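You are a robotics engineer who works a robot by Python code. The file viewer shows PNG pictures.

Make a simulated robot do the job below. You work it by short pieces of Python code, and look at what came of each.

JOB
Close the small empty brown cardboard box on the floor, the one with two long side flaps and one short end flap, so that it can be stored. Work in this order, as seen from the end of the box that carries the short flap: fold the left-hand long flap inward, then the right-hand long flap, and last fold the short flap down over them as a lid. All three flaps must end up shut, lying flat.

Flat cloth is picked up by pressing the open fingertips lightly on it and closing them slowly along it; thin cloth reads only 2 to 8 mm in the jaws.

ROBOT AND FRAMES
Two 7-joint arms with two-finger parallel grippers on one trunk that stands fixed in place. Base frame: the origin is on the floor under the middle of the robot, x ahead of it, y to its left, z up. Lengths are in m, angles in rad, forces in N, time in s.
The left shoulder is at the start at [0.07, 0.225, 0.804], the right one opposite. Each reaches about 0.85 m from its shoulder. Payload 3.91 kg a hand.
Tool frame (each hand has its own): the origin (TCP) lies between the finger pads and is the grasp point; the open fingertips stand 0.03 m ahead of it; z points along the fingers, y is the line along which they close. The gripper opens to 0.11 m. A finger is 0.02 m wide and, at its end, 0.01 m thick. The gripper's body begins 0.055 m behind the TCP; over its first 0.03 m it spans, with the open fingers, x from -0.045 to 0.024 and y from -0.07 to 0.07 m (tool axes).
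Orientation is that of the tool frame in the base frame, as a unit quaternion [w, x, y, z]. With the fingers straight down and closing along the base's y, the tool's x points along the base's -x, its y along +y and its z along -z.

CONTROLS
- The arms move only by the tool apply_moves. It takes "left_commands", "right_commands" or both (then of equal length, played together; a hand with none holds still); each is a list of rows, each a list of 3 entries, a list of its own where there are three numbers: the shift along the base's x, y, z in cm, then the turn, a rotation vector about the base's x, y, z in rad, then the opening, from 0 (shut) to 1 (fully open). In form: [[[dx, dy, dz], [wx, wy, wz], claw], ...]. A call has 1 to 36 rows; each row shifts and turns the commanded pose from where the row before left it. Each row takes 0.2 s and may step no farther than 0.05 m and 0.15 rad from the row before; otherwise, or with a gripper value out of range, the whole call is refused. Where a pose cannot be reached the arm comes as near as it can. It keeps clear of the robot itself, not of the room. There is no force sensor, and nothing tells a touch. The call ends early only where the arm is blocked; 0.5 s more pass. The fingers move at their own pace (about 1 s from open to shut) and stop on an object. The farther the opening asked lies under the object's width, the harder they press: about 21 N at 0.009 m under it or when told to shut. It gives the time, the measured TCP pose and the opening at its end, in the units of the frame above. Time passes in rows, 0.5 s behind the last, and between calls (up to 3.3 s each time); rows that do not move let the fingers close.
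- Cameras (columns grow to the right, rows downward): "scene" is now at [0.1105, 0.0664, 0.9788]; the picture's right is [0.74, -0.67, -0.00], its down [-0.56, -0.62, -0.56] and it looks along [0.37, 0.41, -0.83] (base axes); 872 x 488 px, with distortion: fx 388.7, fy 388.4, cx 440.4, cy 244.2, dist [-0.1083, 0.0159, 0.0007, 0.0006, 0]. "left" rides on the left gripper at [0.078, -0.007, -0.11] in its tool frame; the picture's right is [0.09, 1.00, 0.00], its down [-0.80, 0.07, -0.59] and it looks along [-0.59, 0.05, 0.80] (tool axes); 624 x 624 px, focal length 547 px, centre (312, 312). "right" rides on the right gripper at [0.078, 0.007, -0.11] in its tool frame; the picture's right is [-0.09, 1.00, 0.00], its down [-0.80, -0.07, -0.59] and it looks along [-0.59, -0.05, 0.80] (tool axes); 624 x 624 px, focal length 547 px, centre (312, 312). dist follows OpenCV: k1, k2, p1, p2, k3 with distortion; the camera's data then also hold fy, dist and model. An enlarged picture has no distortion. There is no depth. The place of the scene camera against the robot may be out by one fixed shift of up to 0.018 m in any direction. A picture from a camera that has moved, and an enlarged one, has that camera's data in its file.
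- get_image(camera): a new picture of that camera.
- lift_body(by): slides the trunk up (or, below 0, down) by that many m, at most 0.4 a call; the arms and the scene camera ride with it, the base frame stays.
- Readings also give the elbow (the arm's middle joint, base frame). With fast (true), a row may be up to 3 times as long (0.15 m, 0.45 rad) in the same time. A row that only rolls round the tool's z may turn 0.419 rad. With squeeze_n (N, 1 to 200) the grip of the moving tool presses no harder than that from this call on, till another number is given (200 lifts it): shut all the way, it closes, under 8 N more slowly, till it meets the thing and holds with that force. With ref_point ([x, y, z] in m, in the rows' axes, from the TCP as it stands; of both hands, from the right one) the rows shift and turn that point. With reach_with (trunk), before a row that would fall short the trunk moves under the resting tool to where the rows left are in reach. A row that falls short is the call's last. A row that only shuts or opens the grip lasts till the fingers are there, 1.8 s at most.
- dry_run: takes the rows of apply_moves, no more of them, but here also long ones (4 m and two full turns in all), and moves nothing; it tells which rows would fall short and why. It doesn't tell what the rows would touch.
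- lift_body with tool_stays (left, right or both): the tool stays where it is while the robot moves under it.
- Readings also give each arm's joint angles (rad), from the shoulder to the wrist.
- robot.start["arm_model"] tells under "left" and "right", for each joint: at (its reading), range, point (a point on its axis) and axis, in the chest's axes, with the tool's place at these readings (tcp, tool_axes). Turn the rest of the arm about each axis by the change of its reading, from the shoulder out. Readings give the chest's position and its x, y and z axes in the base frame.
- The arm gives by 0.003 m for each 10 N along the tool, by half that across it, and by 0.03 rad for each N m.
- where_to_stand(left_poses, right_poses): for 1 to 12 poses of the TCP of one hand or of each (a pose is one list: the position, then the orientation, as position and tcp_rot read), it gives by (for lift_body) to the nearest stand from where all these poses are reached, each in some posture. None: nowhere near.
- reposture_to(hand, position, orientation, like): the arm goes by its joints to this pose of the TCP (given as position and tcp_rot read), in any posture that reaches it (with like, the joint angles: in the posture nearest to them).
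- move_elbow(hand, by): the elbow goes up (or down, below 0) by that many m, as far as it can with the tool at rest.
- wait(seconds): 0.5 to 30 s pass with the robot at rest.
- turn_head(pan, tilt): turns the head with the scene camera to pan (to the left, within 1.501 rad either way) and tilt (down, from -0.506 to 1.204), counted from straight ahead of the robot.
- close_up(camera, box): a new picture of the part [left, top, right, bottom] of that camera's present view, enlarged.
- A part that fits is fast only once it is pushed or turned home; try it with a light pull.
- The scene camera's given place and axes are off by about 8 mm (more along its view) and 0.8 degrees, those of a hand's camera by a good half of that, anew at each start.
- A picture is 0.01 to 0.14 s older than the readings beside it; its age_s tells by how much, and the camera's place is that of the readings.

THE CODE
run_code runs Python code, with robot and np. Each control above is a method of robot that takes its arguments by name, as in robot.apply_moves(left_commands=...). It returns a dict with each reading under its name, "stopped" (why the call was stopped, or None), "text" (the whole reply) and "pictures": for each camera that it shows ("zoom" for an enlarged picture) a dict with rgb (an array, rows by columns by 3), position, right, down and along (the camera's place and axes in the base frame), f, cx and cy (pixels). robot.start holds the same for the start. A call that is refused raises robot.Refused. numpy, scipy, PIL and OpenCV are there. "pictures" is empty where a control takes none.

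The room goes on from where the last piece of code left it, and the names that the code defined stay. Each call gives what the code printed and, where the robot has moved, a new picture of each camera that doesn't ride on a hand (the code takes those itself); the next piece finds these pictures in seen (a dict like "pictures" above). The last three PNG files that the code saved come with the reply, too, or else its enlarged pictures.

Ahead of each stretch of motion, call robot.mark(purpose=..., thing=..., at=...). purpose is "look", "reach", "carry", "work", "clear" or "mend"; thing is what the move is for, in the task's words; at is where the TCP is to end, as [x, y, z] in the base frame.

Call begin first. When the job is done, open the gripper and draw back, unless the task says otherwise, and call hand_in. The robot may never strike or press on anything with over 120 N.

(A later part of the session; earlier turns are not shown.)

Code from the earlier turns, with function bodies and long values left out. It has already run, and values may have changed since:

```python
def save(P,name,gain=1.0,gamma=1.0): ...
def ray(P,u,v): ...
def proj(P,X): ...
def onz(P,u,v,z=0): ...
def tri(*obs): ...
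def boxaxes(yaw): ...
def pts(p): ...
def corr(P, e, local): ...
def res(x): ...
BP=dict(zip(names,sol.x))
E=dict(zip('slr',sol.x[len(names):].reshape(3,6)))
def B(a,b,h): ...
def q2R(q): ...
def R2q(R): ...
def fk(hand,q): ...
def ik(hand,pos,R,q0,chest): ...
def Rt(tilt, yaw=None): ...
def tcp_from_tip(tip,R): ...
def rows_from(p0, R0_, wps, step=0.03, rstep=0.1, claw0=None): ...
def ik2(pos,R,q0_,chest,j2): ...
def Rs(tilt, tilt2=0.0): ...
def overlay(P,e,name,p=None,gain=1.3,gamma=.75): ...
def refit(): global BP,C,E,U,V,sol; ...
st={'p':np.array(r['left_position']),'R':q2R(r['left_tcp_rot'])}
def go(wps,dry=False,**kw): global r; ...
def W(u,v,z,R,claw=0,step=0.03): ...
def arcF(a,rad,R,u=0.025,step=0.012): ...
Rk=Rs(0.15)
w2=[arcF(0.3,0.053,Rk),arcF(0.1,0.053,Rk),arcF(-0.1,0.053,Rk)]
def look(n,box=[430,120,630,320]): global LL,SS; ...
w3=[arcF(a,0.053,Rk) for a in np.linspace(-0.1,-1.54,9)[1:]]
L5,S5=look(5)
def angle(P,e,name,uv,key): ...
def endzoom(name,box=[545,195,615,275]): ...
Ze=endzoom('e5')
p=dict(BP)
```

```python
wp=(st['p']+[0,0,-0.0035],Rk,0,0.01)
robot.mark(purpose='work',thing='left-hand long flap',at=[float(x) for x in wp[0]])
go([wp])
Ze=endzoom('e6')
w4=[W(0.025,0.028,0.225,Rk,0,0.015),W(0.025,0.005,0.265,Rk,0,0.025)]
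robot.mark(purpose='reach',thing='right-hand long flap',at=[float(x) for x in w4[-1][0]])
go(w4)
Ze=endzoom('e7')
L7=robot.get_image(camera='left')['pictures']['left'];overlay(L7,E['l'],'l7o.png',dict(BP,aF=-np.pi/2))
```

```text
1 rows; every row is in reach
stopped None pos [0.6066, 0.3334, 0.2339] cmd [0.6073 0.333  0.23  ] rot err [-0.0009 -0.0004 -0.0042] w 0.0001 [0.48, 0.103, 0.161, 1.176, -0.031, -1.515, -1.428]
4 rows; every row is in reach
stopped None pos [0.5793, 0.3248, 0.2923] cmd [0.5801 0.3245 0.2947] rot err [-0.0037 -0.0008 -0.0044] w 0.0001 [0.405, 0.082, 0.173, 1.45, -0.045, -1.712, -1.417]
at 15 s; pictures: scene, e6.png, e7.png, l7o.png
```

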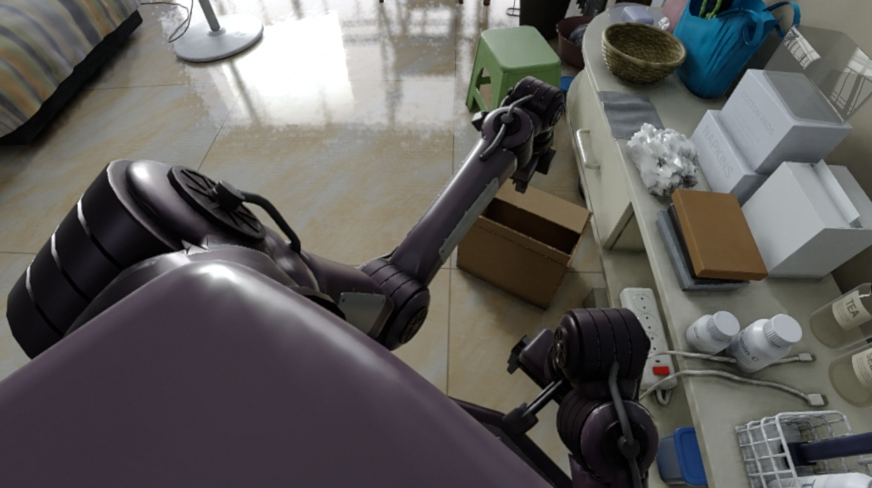

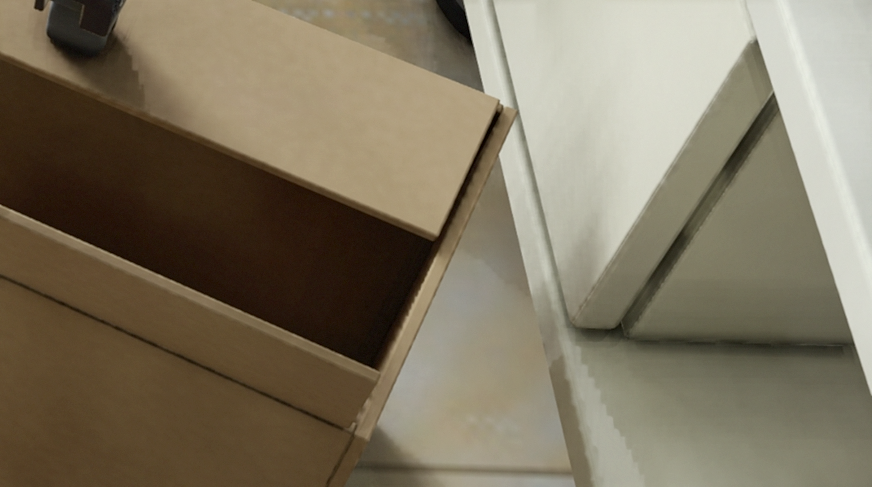

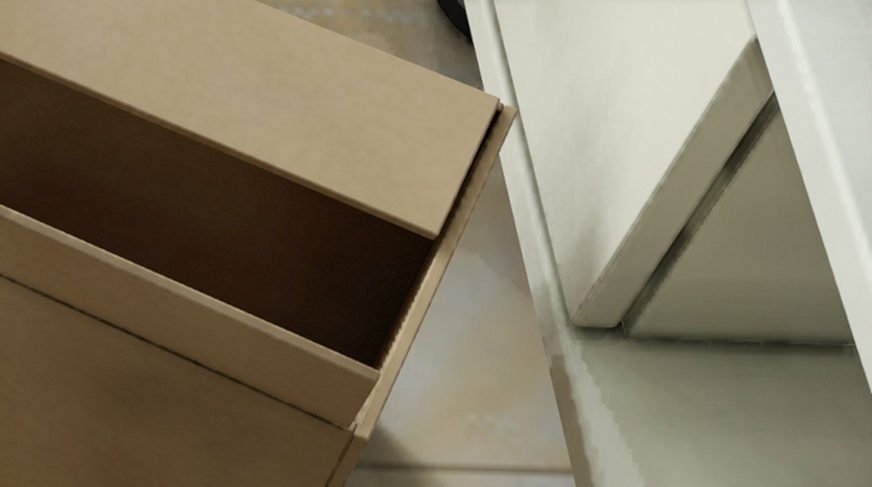

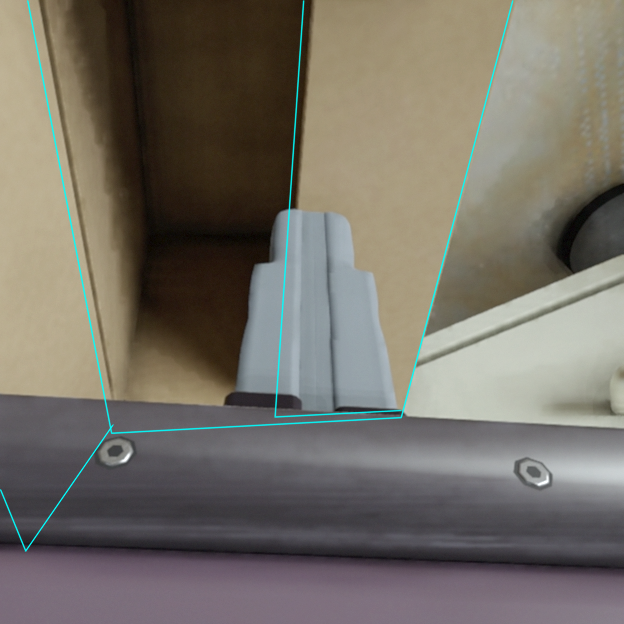

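```python
def arcN(a,rad,R,u=0.02,step=0.012):
    hv,hz=-(BP['W']/2-.0015),BP['H']+0.0015
    e=B(u,hv-rad*np.sin(a)-.0015*np.cos(a),hz+rad*np.cos(a)-.0015*np.sin(a))
    return (tcp_from_tip(e-R.apply([0,0.009,0]),R),R,0,step)
w5=[W(0.023,-0.03,0.287,Rk,0,0.03),W(0.02,-0.08,0.294,Rk,0,0.03),W(0.02,-0.115,0.289,Rk,0,0.02),W(0.02,-0.129,0.27,Rk,0,0.015),W(0.02,-0.125,0.251,Rk,0,0.012)]
w6=[arcN(a,0.053,Rk) for a in np.linspace(0.36,-1.52,11)]
last=w6[-1][0].copy();last[2]=0.2322;w6.append((last,Rk,0,0.01))
print(np.array([w[0] for w in w6]))
go(w5+w6,dry=True)
robot.mark(purpose='reach',thing='right-hand long flap',at=[float(x) for x in w5[-1][0]])
go(w5)
p=dict(BP,aF=-np.pi/2)
L8=robot.get_image(camera='left')['pictures']['left'];overlay(L8,E['l'],'l8o.png',p)
S8=robot.close_up(camera='scene',box=[430,120,630,320])['pictures']['zoom'];overlay(S8,E['s'],'s8o.png',p)
```

```text
[[0.4761 0.2869 0.2781]
 [0.4852 0.2898 0.281 ]
 [0.4947 0.2927 0.2821]
 [0.5041 0.2957 0.2813]
 [0.5133 0.2985 0.2786]
 [0.5218 0.3012 0.2742]
 [0.5294 0.3035 0.2682]
 [0.5358 0.3055 0.2609]
 [0.5408 0.307  0.2524]
 [0.5441 0.3081 0.2431]
 [0.5458 0.3086 0.2333]
 [0.5458 0.3086 0.2322]]
23 rows; every row is in reach
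10 rows; every row is in reach
stopped None pos [0.4568, 0.2817, 0.28] cmd [0.4575 0.2811 0.2807] rot err [-0.0042  0.002  -0.0044] w 0.0001 [-0.014, 0.037, 0.103, 1.934, 0.049, -1.777, -1.417]
at 17 s; pictures: scene, l8o.png, s8o.png
```

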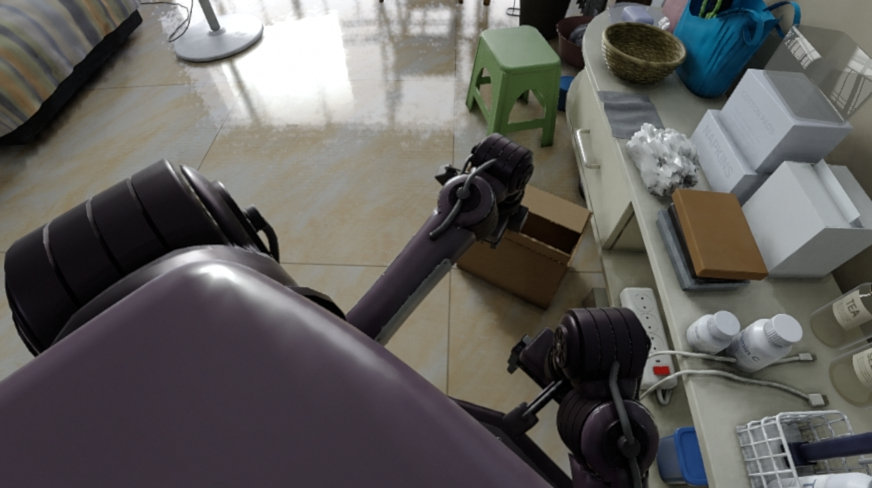

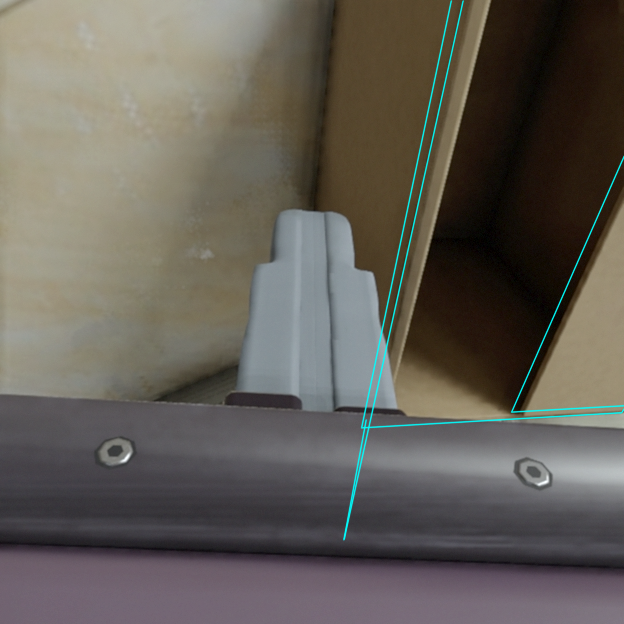

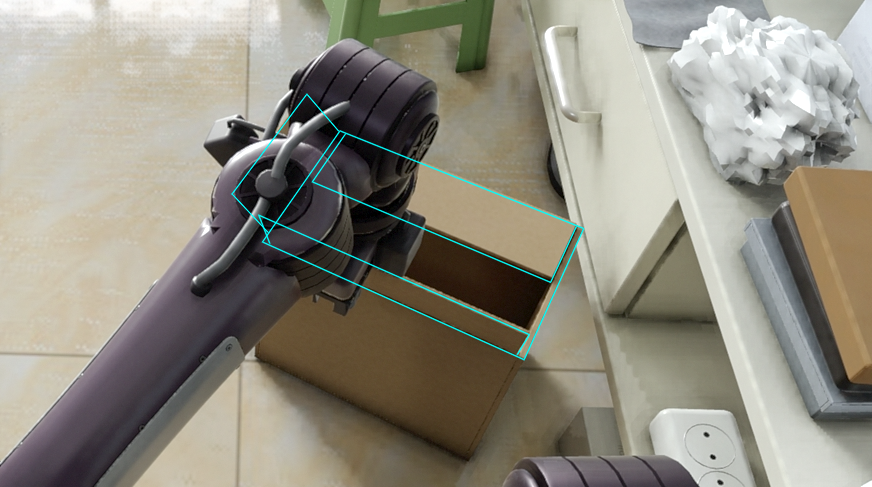

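```python
robot.mark(purpose='work',thing='right-hand long flap',at=[float(x) for x in w6[-1][0]])
go(w6)
p=dict(BP,aF=-np.pi/2,aN=-np.pi/2)
L9=robot.get_image(camera='left')['pictures']['left'];overlay(L9,E['l'],'l9o.png',p)
Ze=endzoom('e9');overlay(Ze,E['s'],'e9o.png',p)
```

```text
13 rows; every row is in reach
stopped None pos [0.5451, 0.3082, 0.2345] cmd [0.5458 0.3086 0.2322] rot err [-0.003   0.0036 -0.0043] w 0.0001 [0.255, 0.058, 0.141, 1.491, 0.016, -1.602, -1.436]
at 20 s; pictures: scene, l9o.png, e9.png, e9o.png
```

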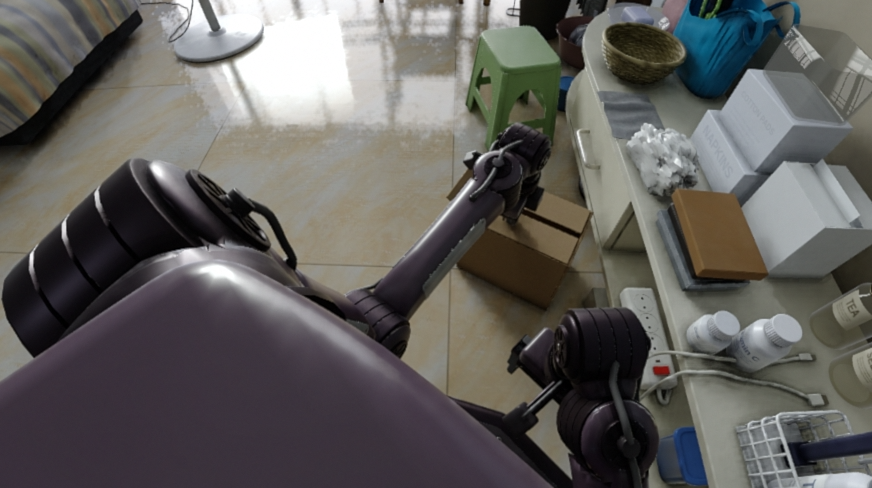

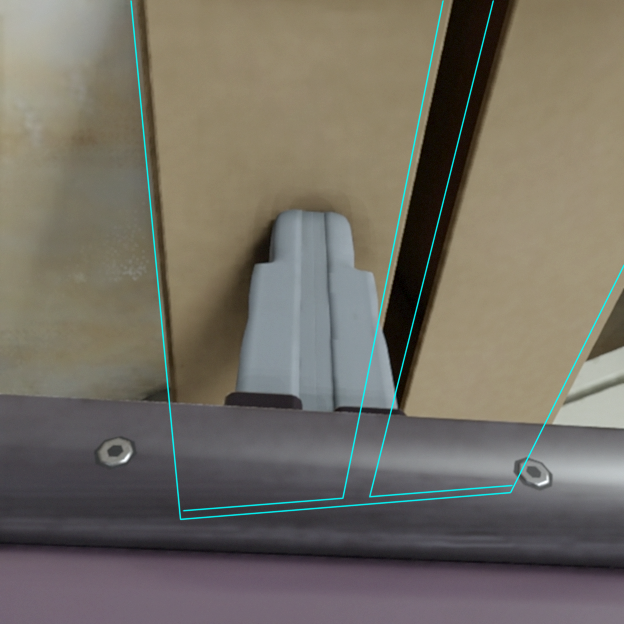

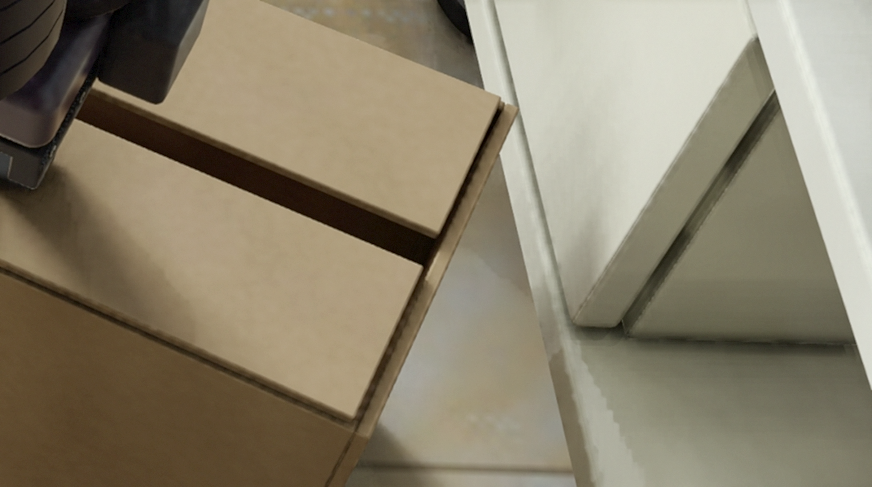

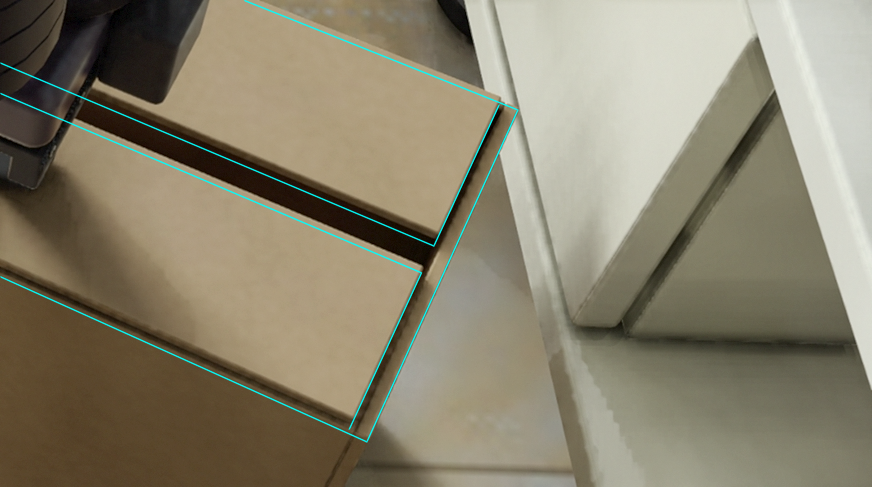

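```python
def edgeS(u,z,R,step=0.012):  # leading (box side) bottom edge of the fingers at (u,z)
    return (tcp_from_tip(B(u,0,z)+R.apply([0.01,0,0]),R),R,0,step)
def arcS(a,rad,R,step=0.01):
    hu,hz=BP['L']/2-.0015,BP['H']+BP['hS']
    return edgeS(hu+rad*np.sin(a)+.0017*np.cos(a),hz+rad*np.cos(a)-.0017*np.sin(a),R,step)
R35=Rs(0,0.35)
w7=[W(0.028,-0.031,0.222,Rs(.14,0.02),0,0.021),W(0.065,-0.02,0.252,Rs(.10,0.12),0,0.025),W(0.12,-0.008,0.268,Rs(.04,0.24),0,0.03),W(0.165,0,0.264,Rs(0,0.33),0,0.025),edgeS(0.173,0.244,R35,0.015),edgeS(0.168,0.222,R35,0.012)]
w8=[arcS(1.12,0.037,R35)]+[arcS(a,0.037,Rs(0,t)) for a,t in zip(np.linspace(0.9,-1.5,11),[.35,.35,.35,.33,.29,.24,.19,.13,.07,.02,0])]
last=w8[-1][0].copy();last[2]=0.2358;w8.append((last,Rs(0,0),0,0.01))
print(np.array([w[0] for w in w8]))
go(w7+w8,dry=True)
robot.mark(purpose='reach',thing='short flap',at=[float(x) for x in w7[-1][0]])
go(w7)
L10=robot.get_image(camera='left')['pictures']['left'];overlay(L10,E['l'],'l10o.png',p)
S10=robot.close_up(camera='scene',box=[430,120,630,320])['pictures']['zoom'];overlay(S10,E['s'],'s10o.png',p)
```

```text
[[0.5359 0.4649 0.245 ]
 [0.5371 0.4611 0.2521]
 [0.5389 0.4554 0.2586]
 [0.5411 0.4483 0.2635]
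 [0.5437 0.4399 0.2669]
 [0.5466 0.4305 0.2686]
 [0.5496 0.4208 0.2682]
 [0.5525 0.4116 0.2658]
 [0.5551 0.4031 0.2616]
 [0.5574 0.3959 0.2557]
 [0.559  0.3906 0.2484]
 [0.5598 0.388  0.2399]
 [0.5598 0.388  0.2358]]
29 rows; every row is in reach
14 rows; every row is in reach
stopped None pos [0.5322, 0.4798, 0.2444] cmd [0.5313 0.4797 0.2468] rot err [-0.0013  0.0035 -0.0038] w 0.0001 [0.618, 0.182, 0.836, 1.042, -0.148, -1.765, -1.897]
at 23 s; pictures: scene, l10o.png, s10o.png
```

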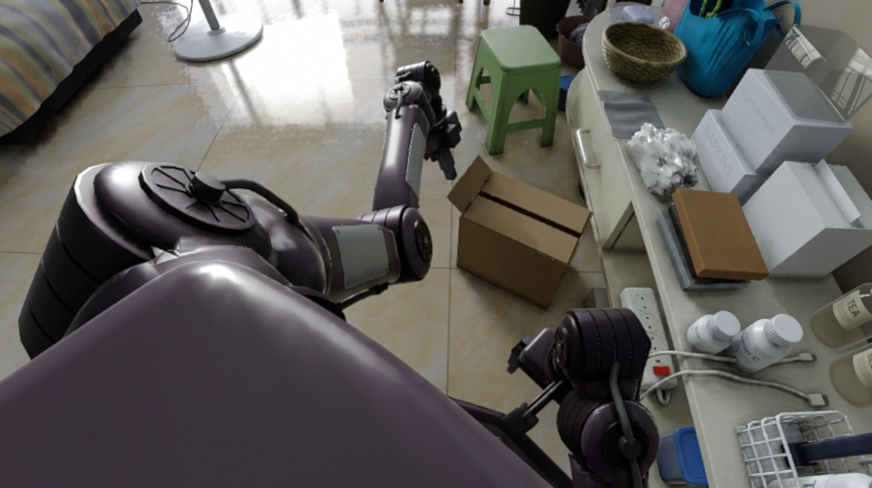

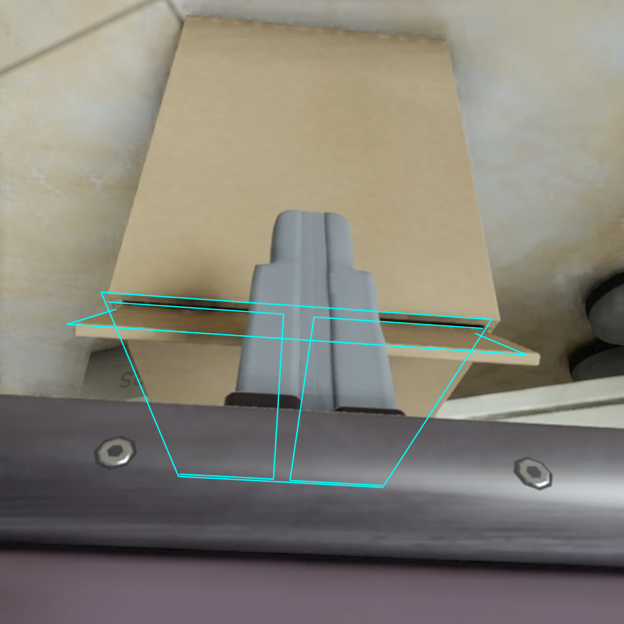

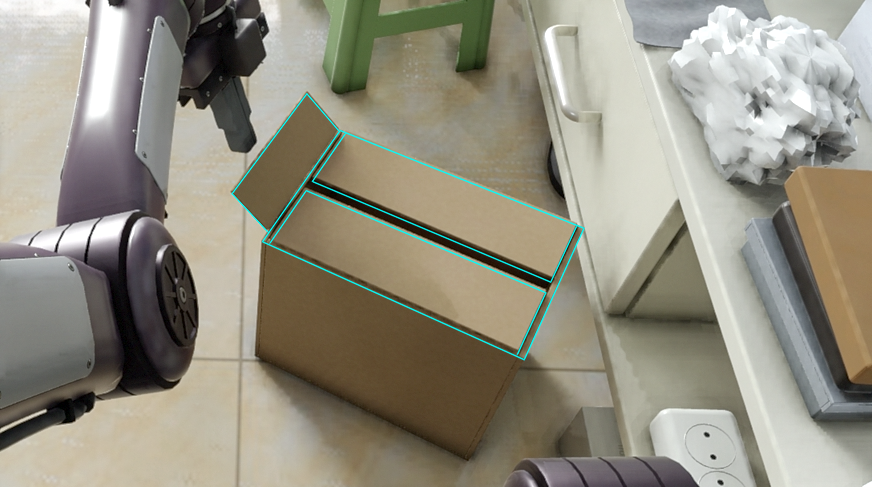

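```python
robot.mark(purpose='work',thing='short flap',at=[float(x) for x in w8[-1][0]])
go(w8)
pf=dict(BP,aF=-np.pi/2,aN=-np.pi/2,aS=-np.pi/2)
L11=robot.get_image(camera='left')['pictures']['left'];save(L11,'l11.png',1.3,.75);overlay(L11,E['l'],'l11o.png',pf)
S11=robot.close_up(camera='scene',box=[430,120,630,320])['pictures']['zoom'];overlay(S11,E['s'],'s11o.png',pf)
```

```text
15 rows; every row is in reach
stopped None pos [0.5584, 0.3888, 0.2387] cmd [0.5598 0.388  0.2358] rot err [ 0.0024  0.0032 -0.0034] w 0.0001 [0.456, 0.147, 0.302, 1.216, -0.07, -1.693, -1.538]
at 26 s; pictures: scene, l11.png, l11o.png, s11o.png
```

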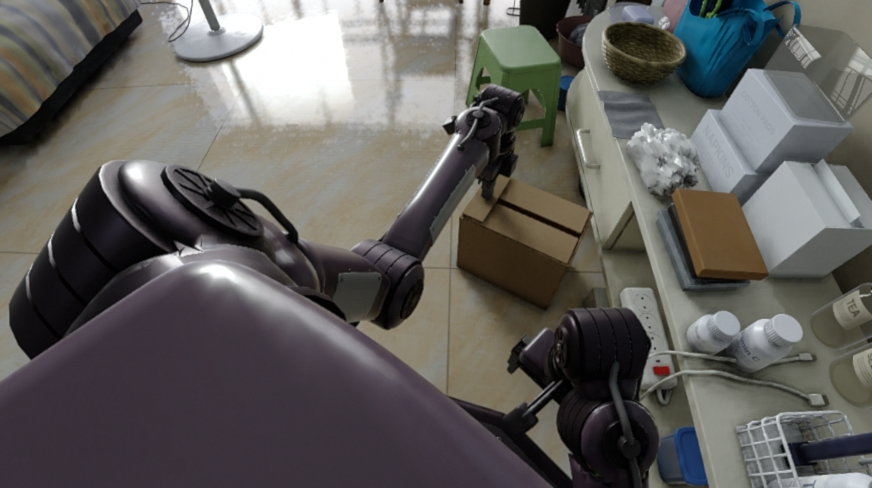

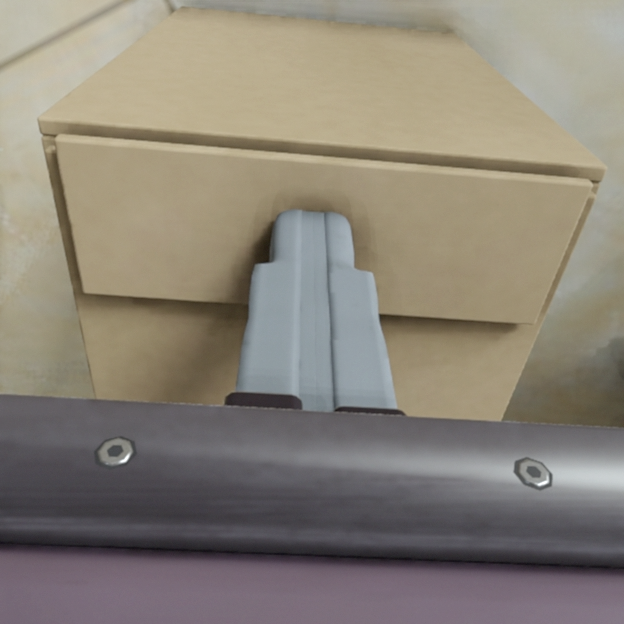

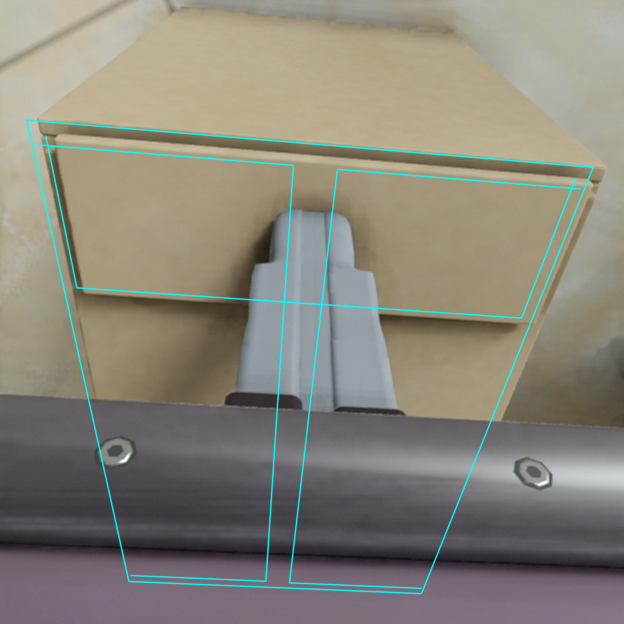

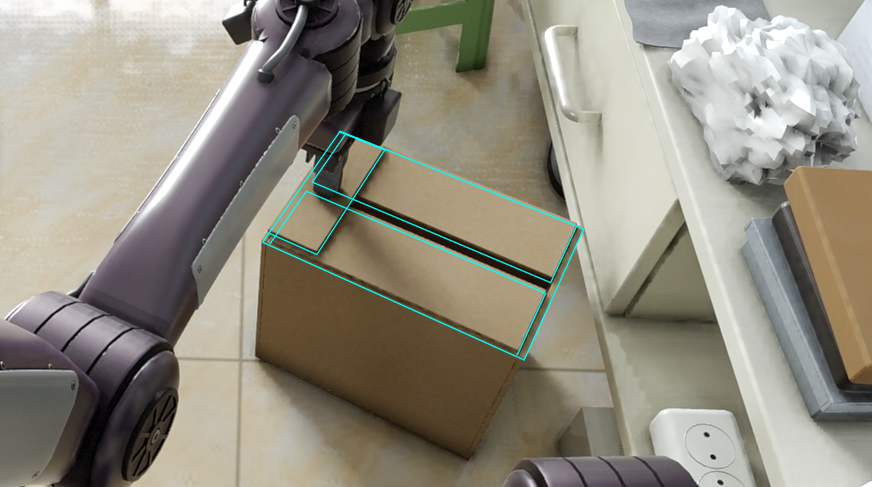

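```python
w9=[W(0.094,0,0.228,Rs(0,0),0,0.025),W(0.12,-0.005,0.275,Rs(0.03,0.03),1,0.028),W(0.19,-0.02,0.335,Rs(0.08,0.1),1,0.025)]
robot.mark(purpose='clear',thing='cardboard box',at=[float(x) for x in w9[-1][0]])
go(w9)
L12=robot.get_image(camera='left')['pictures']['left'];save(L12,'l12.png',1.3,.75)
S12=robot.close_up(camera='scene',box=[445,165,605,315])['pictures']['zoom'];save(S12,'s12.png',1.3,.75)
S13=robot.close_up(camera='scene',box=[450,168,540,232])['pictures']['zoom'];overlay(S13,E['s'],'s13o.png',pf)
```

```text
7 rows; every row is in reach
stopped None pos [0.5081, 0.478, 0.3622] cmd [0.5083 0.4781 0.3648] rot err [-0.007   0.0024 -0.0002] w 0.1099 [0.492, 0.178, 0.597, 1.527, -0.035, -1.988, -1.843]
at 28 s; pictures: scene, l12.png, s12.png, s13o.png
```

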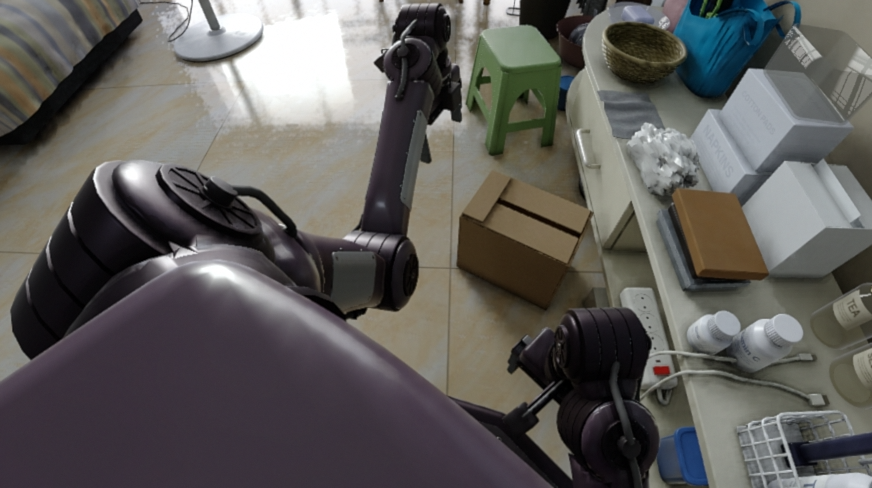

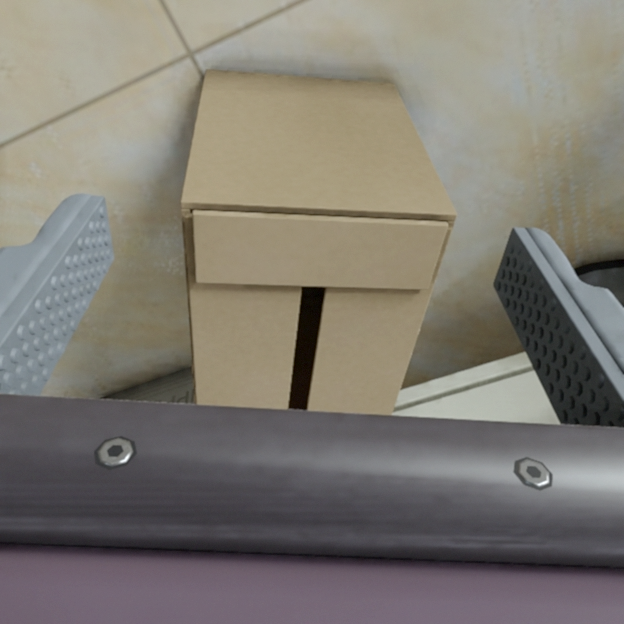

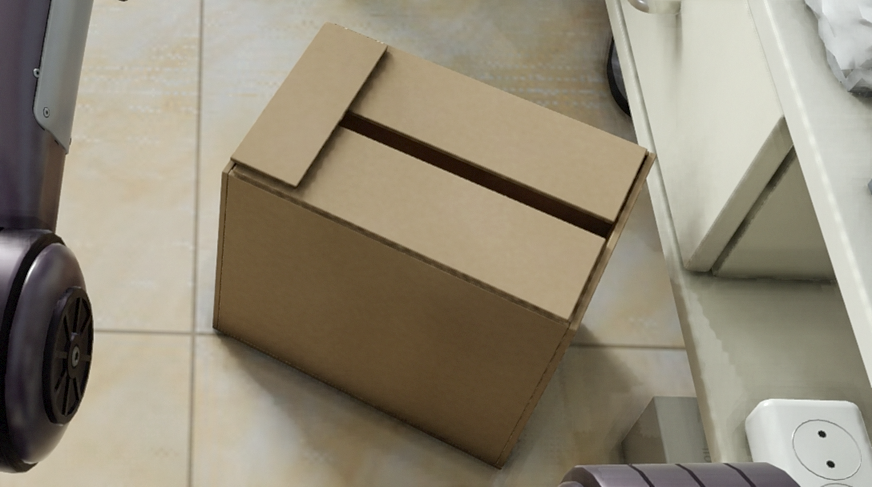

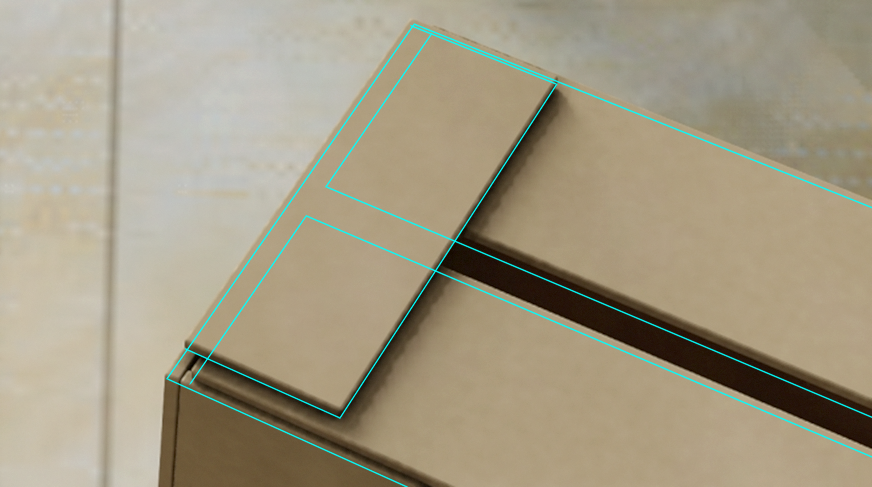

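```python
robot.wait(seconds=3)
S14=robot.close_up(camera='scene',box=[450,168,540,232])['pictures']['zoom'];overlay(S14,E['s'],'s14o.png',pf)
S15=robot.close_up(camera='scene',box=[445,165,605,315])['pictures']['zoom'];overlay(S15,E['s'],'s15o.png',pf)
```

```text
at 31 s; pictures: scene, s14o.png, s15o.png
```

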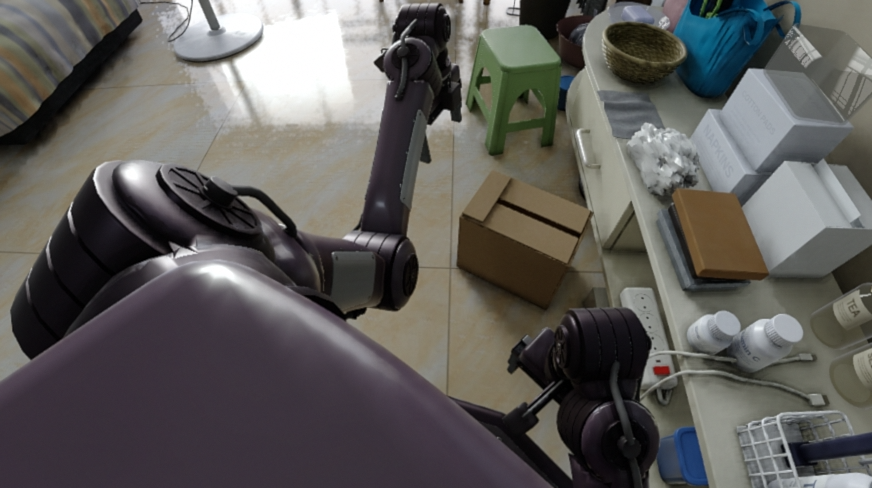

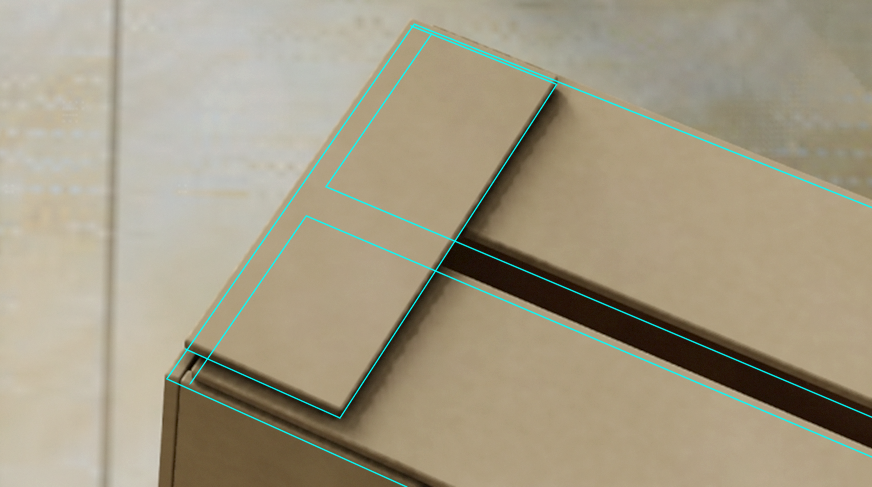

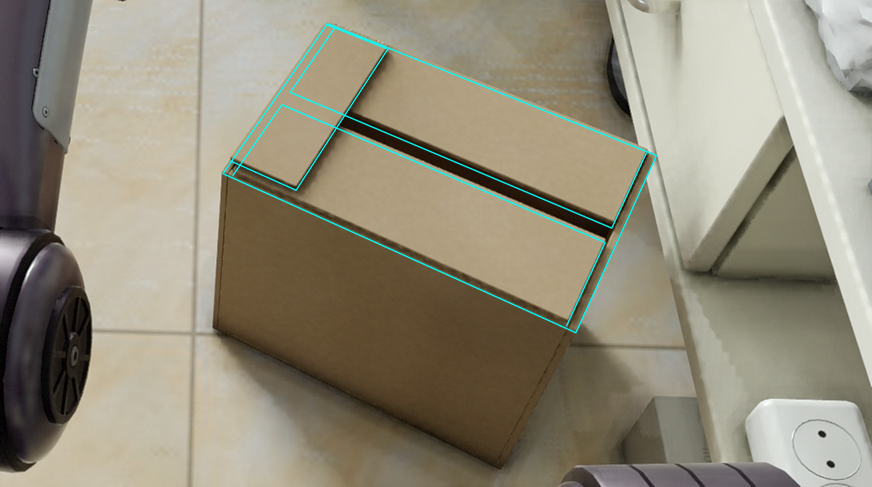

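Request:
hand_in()

```text
Handed in.
```

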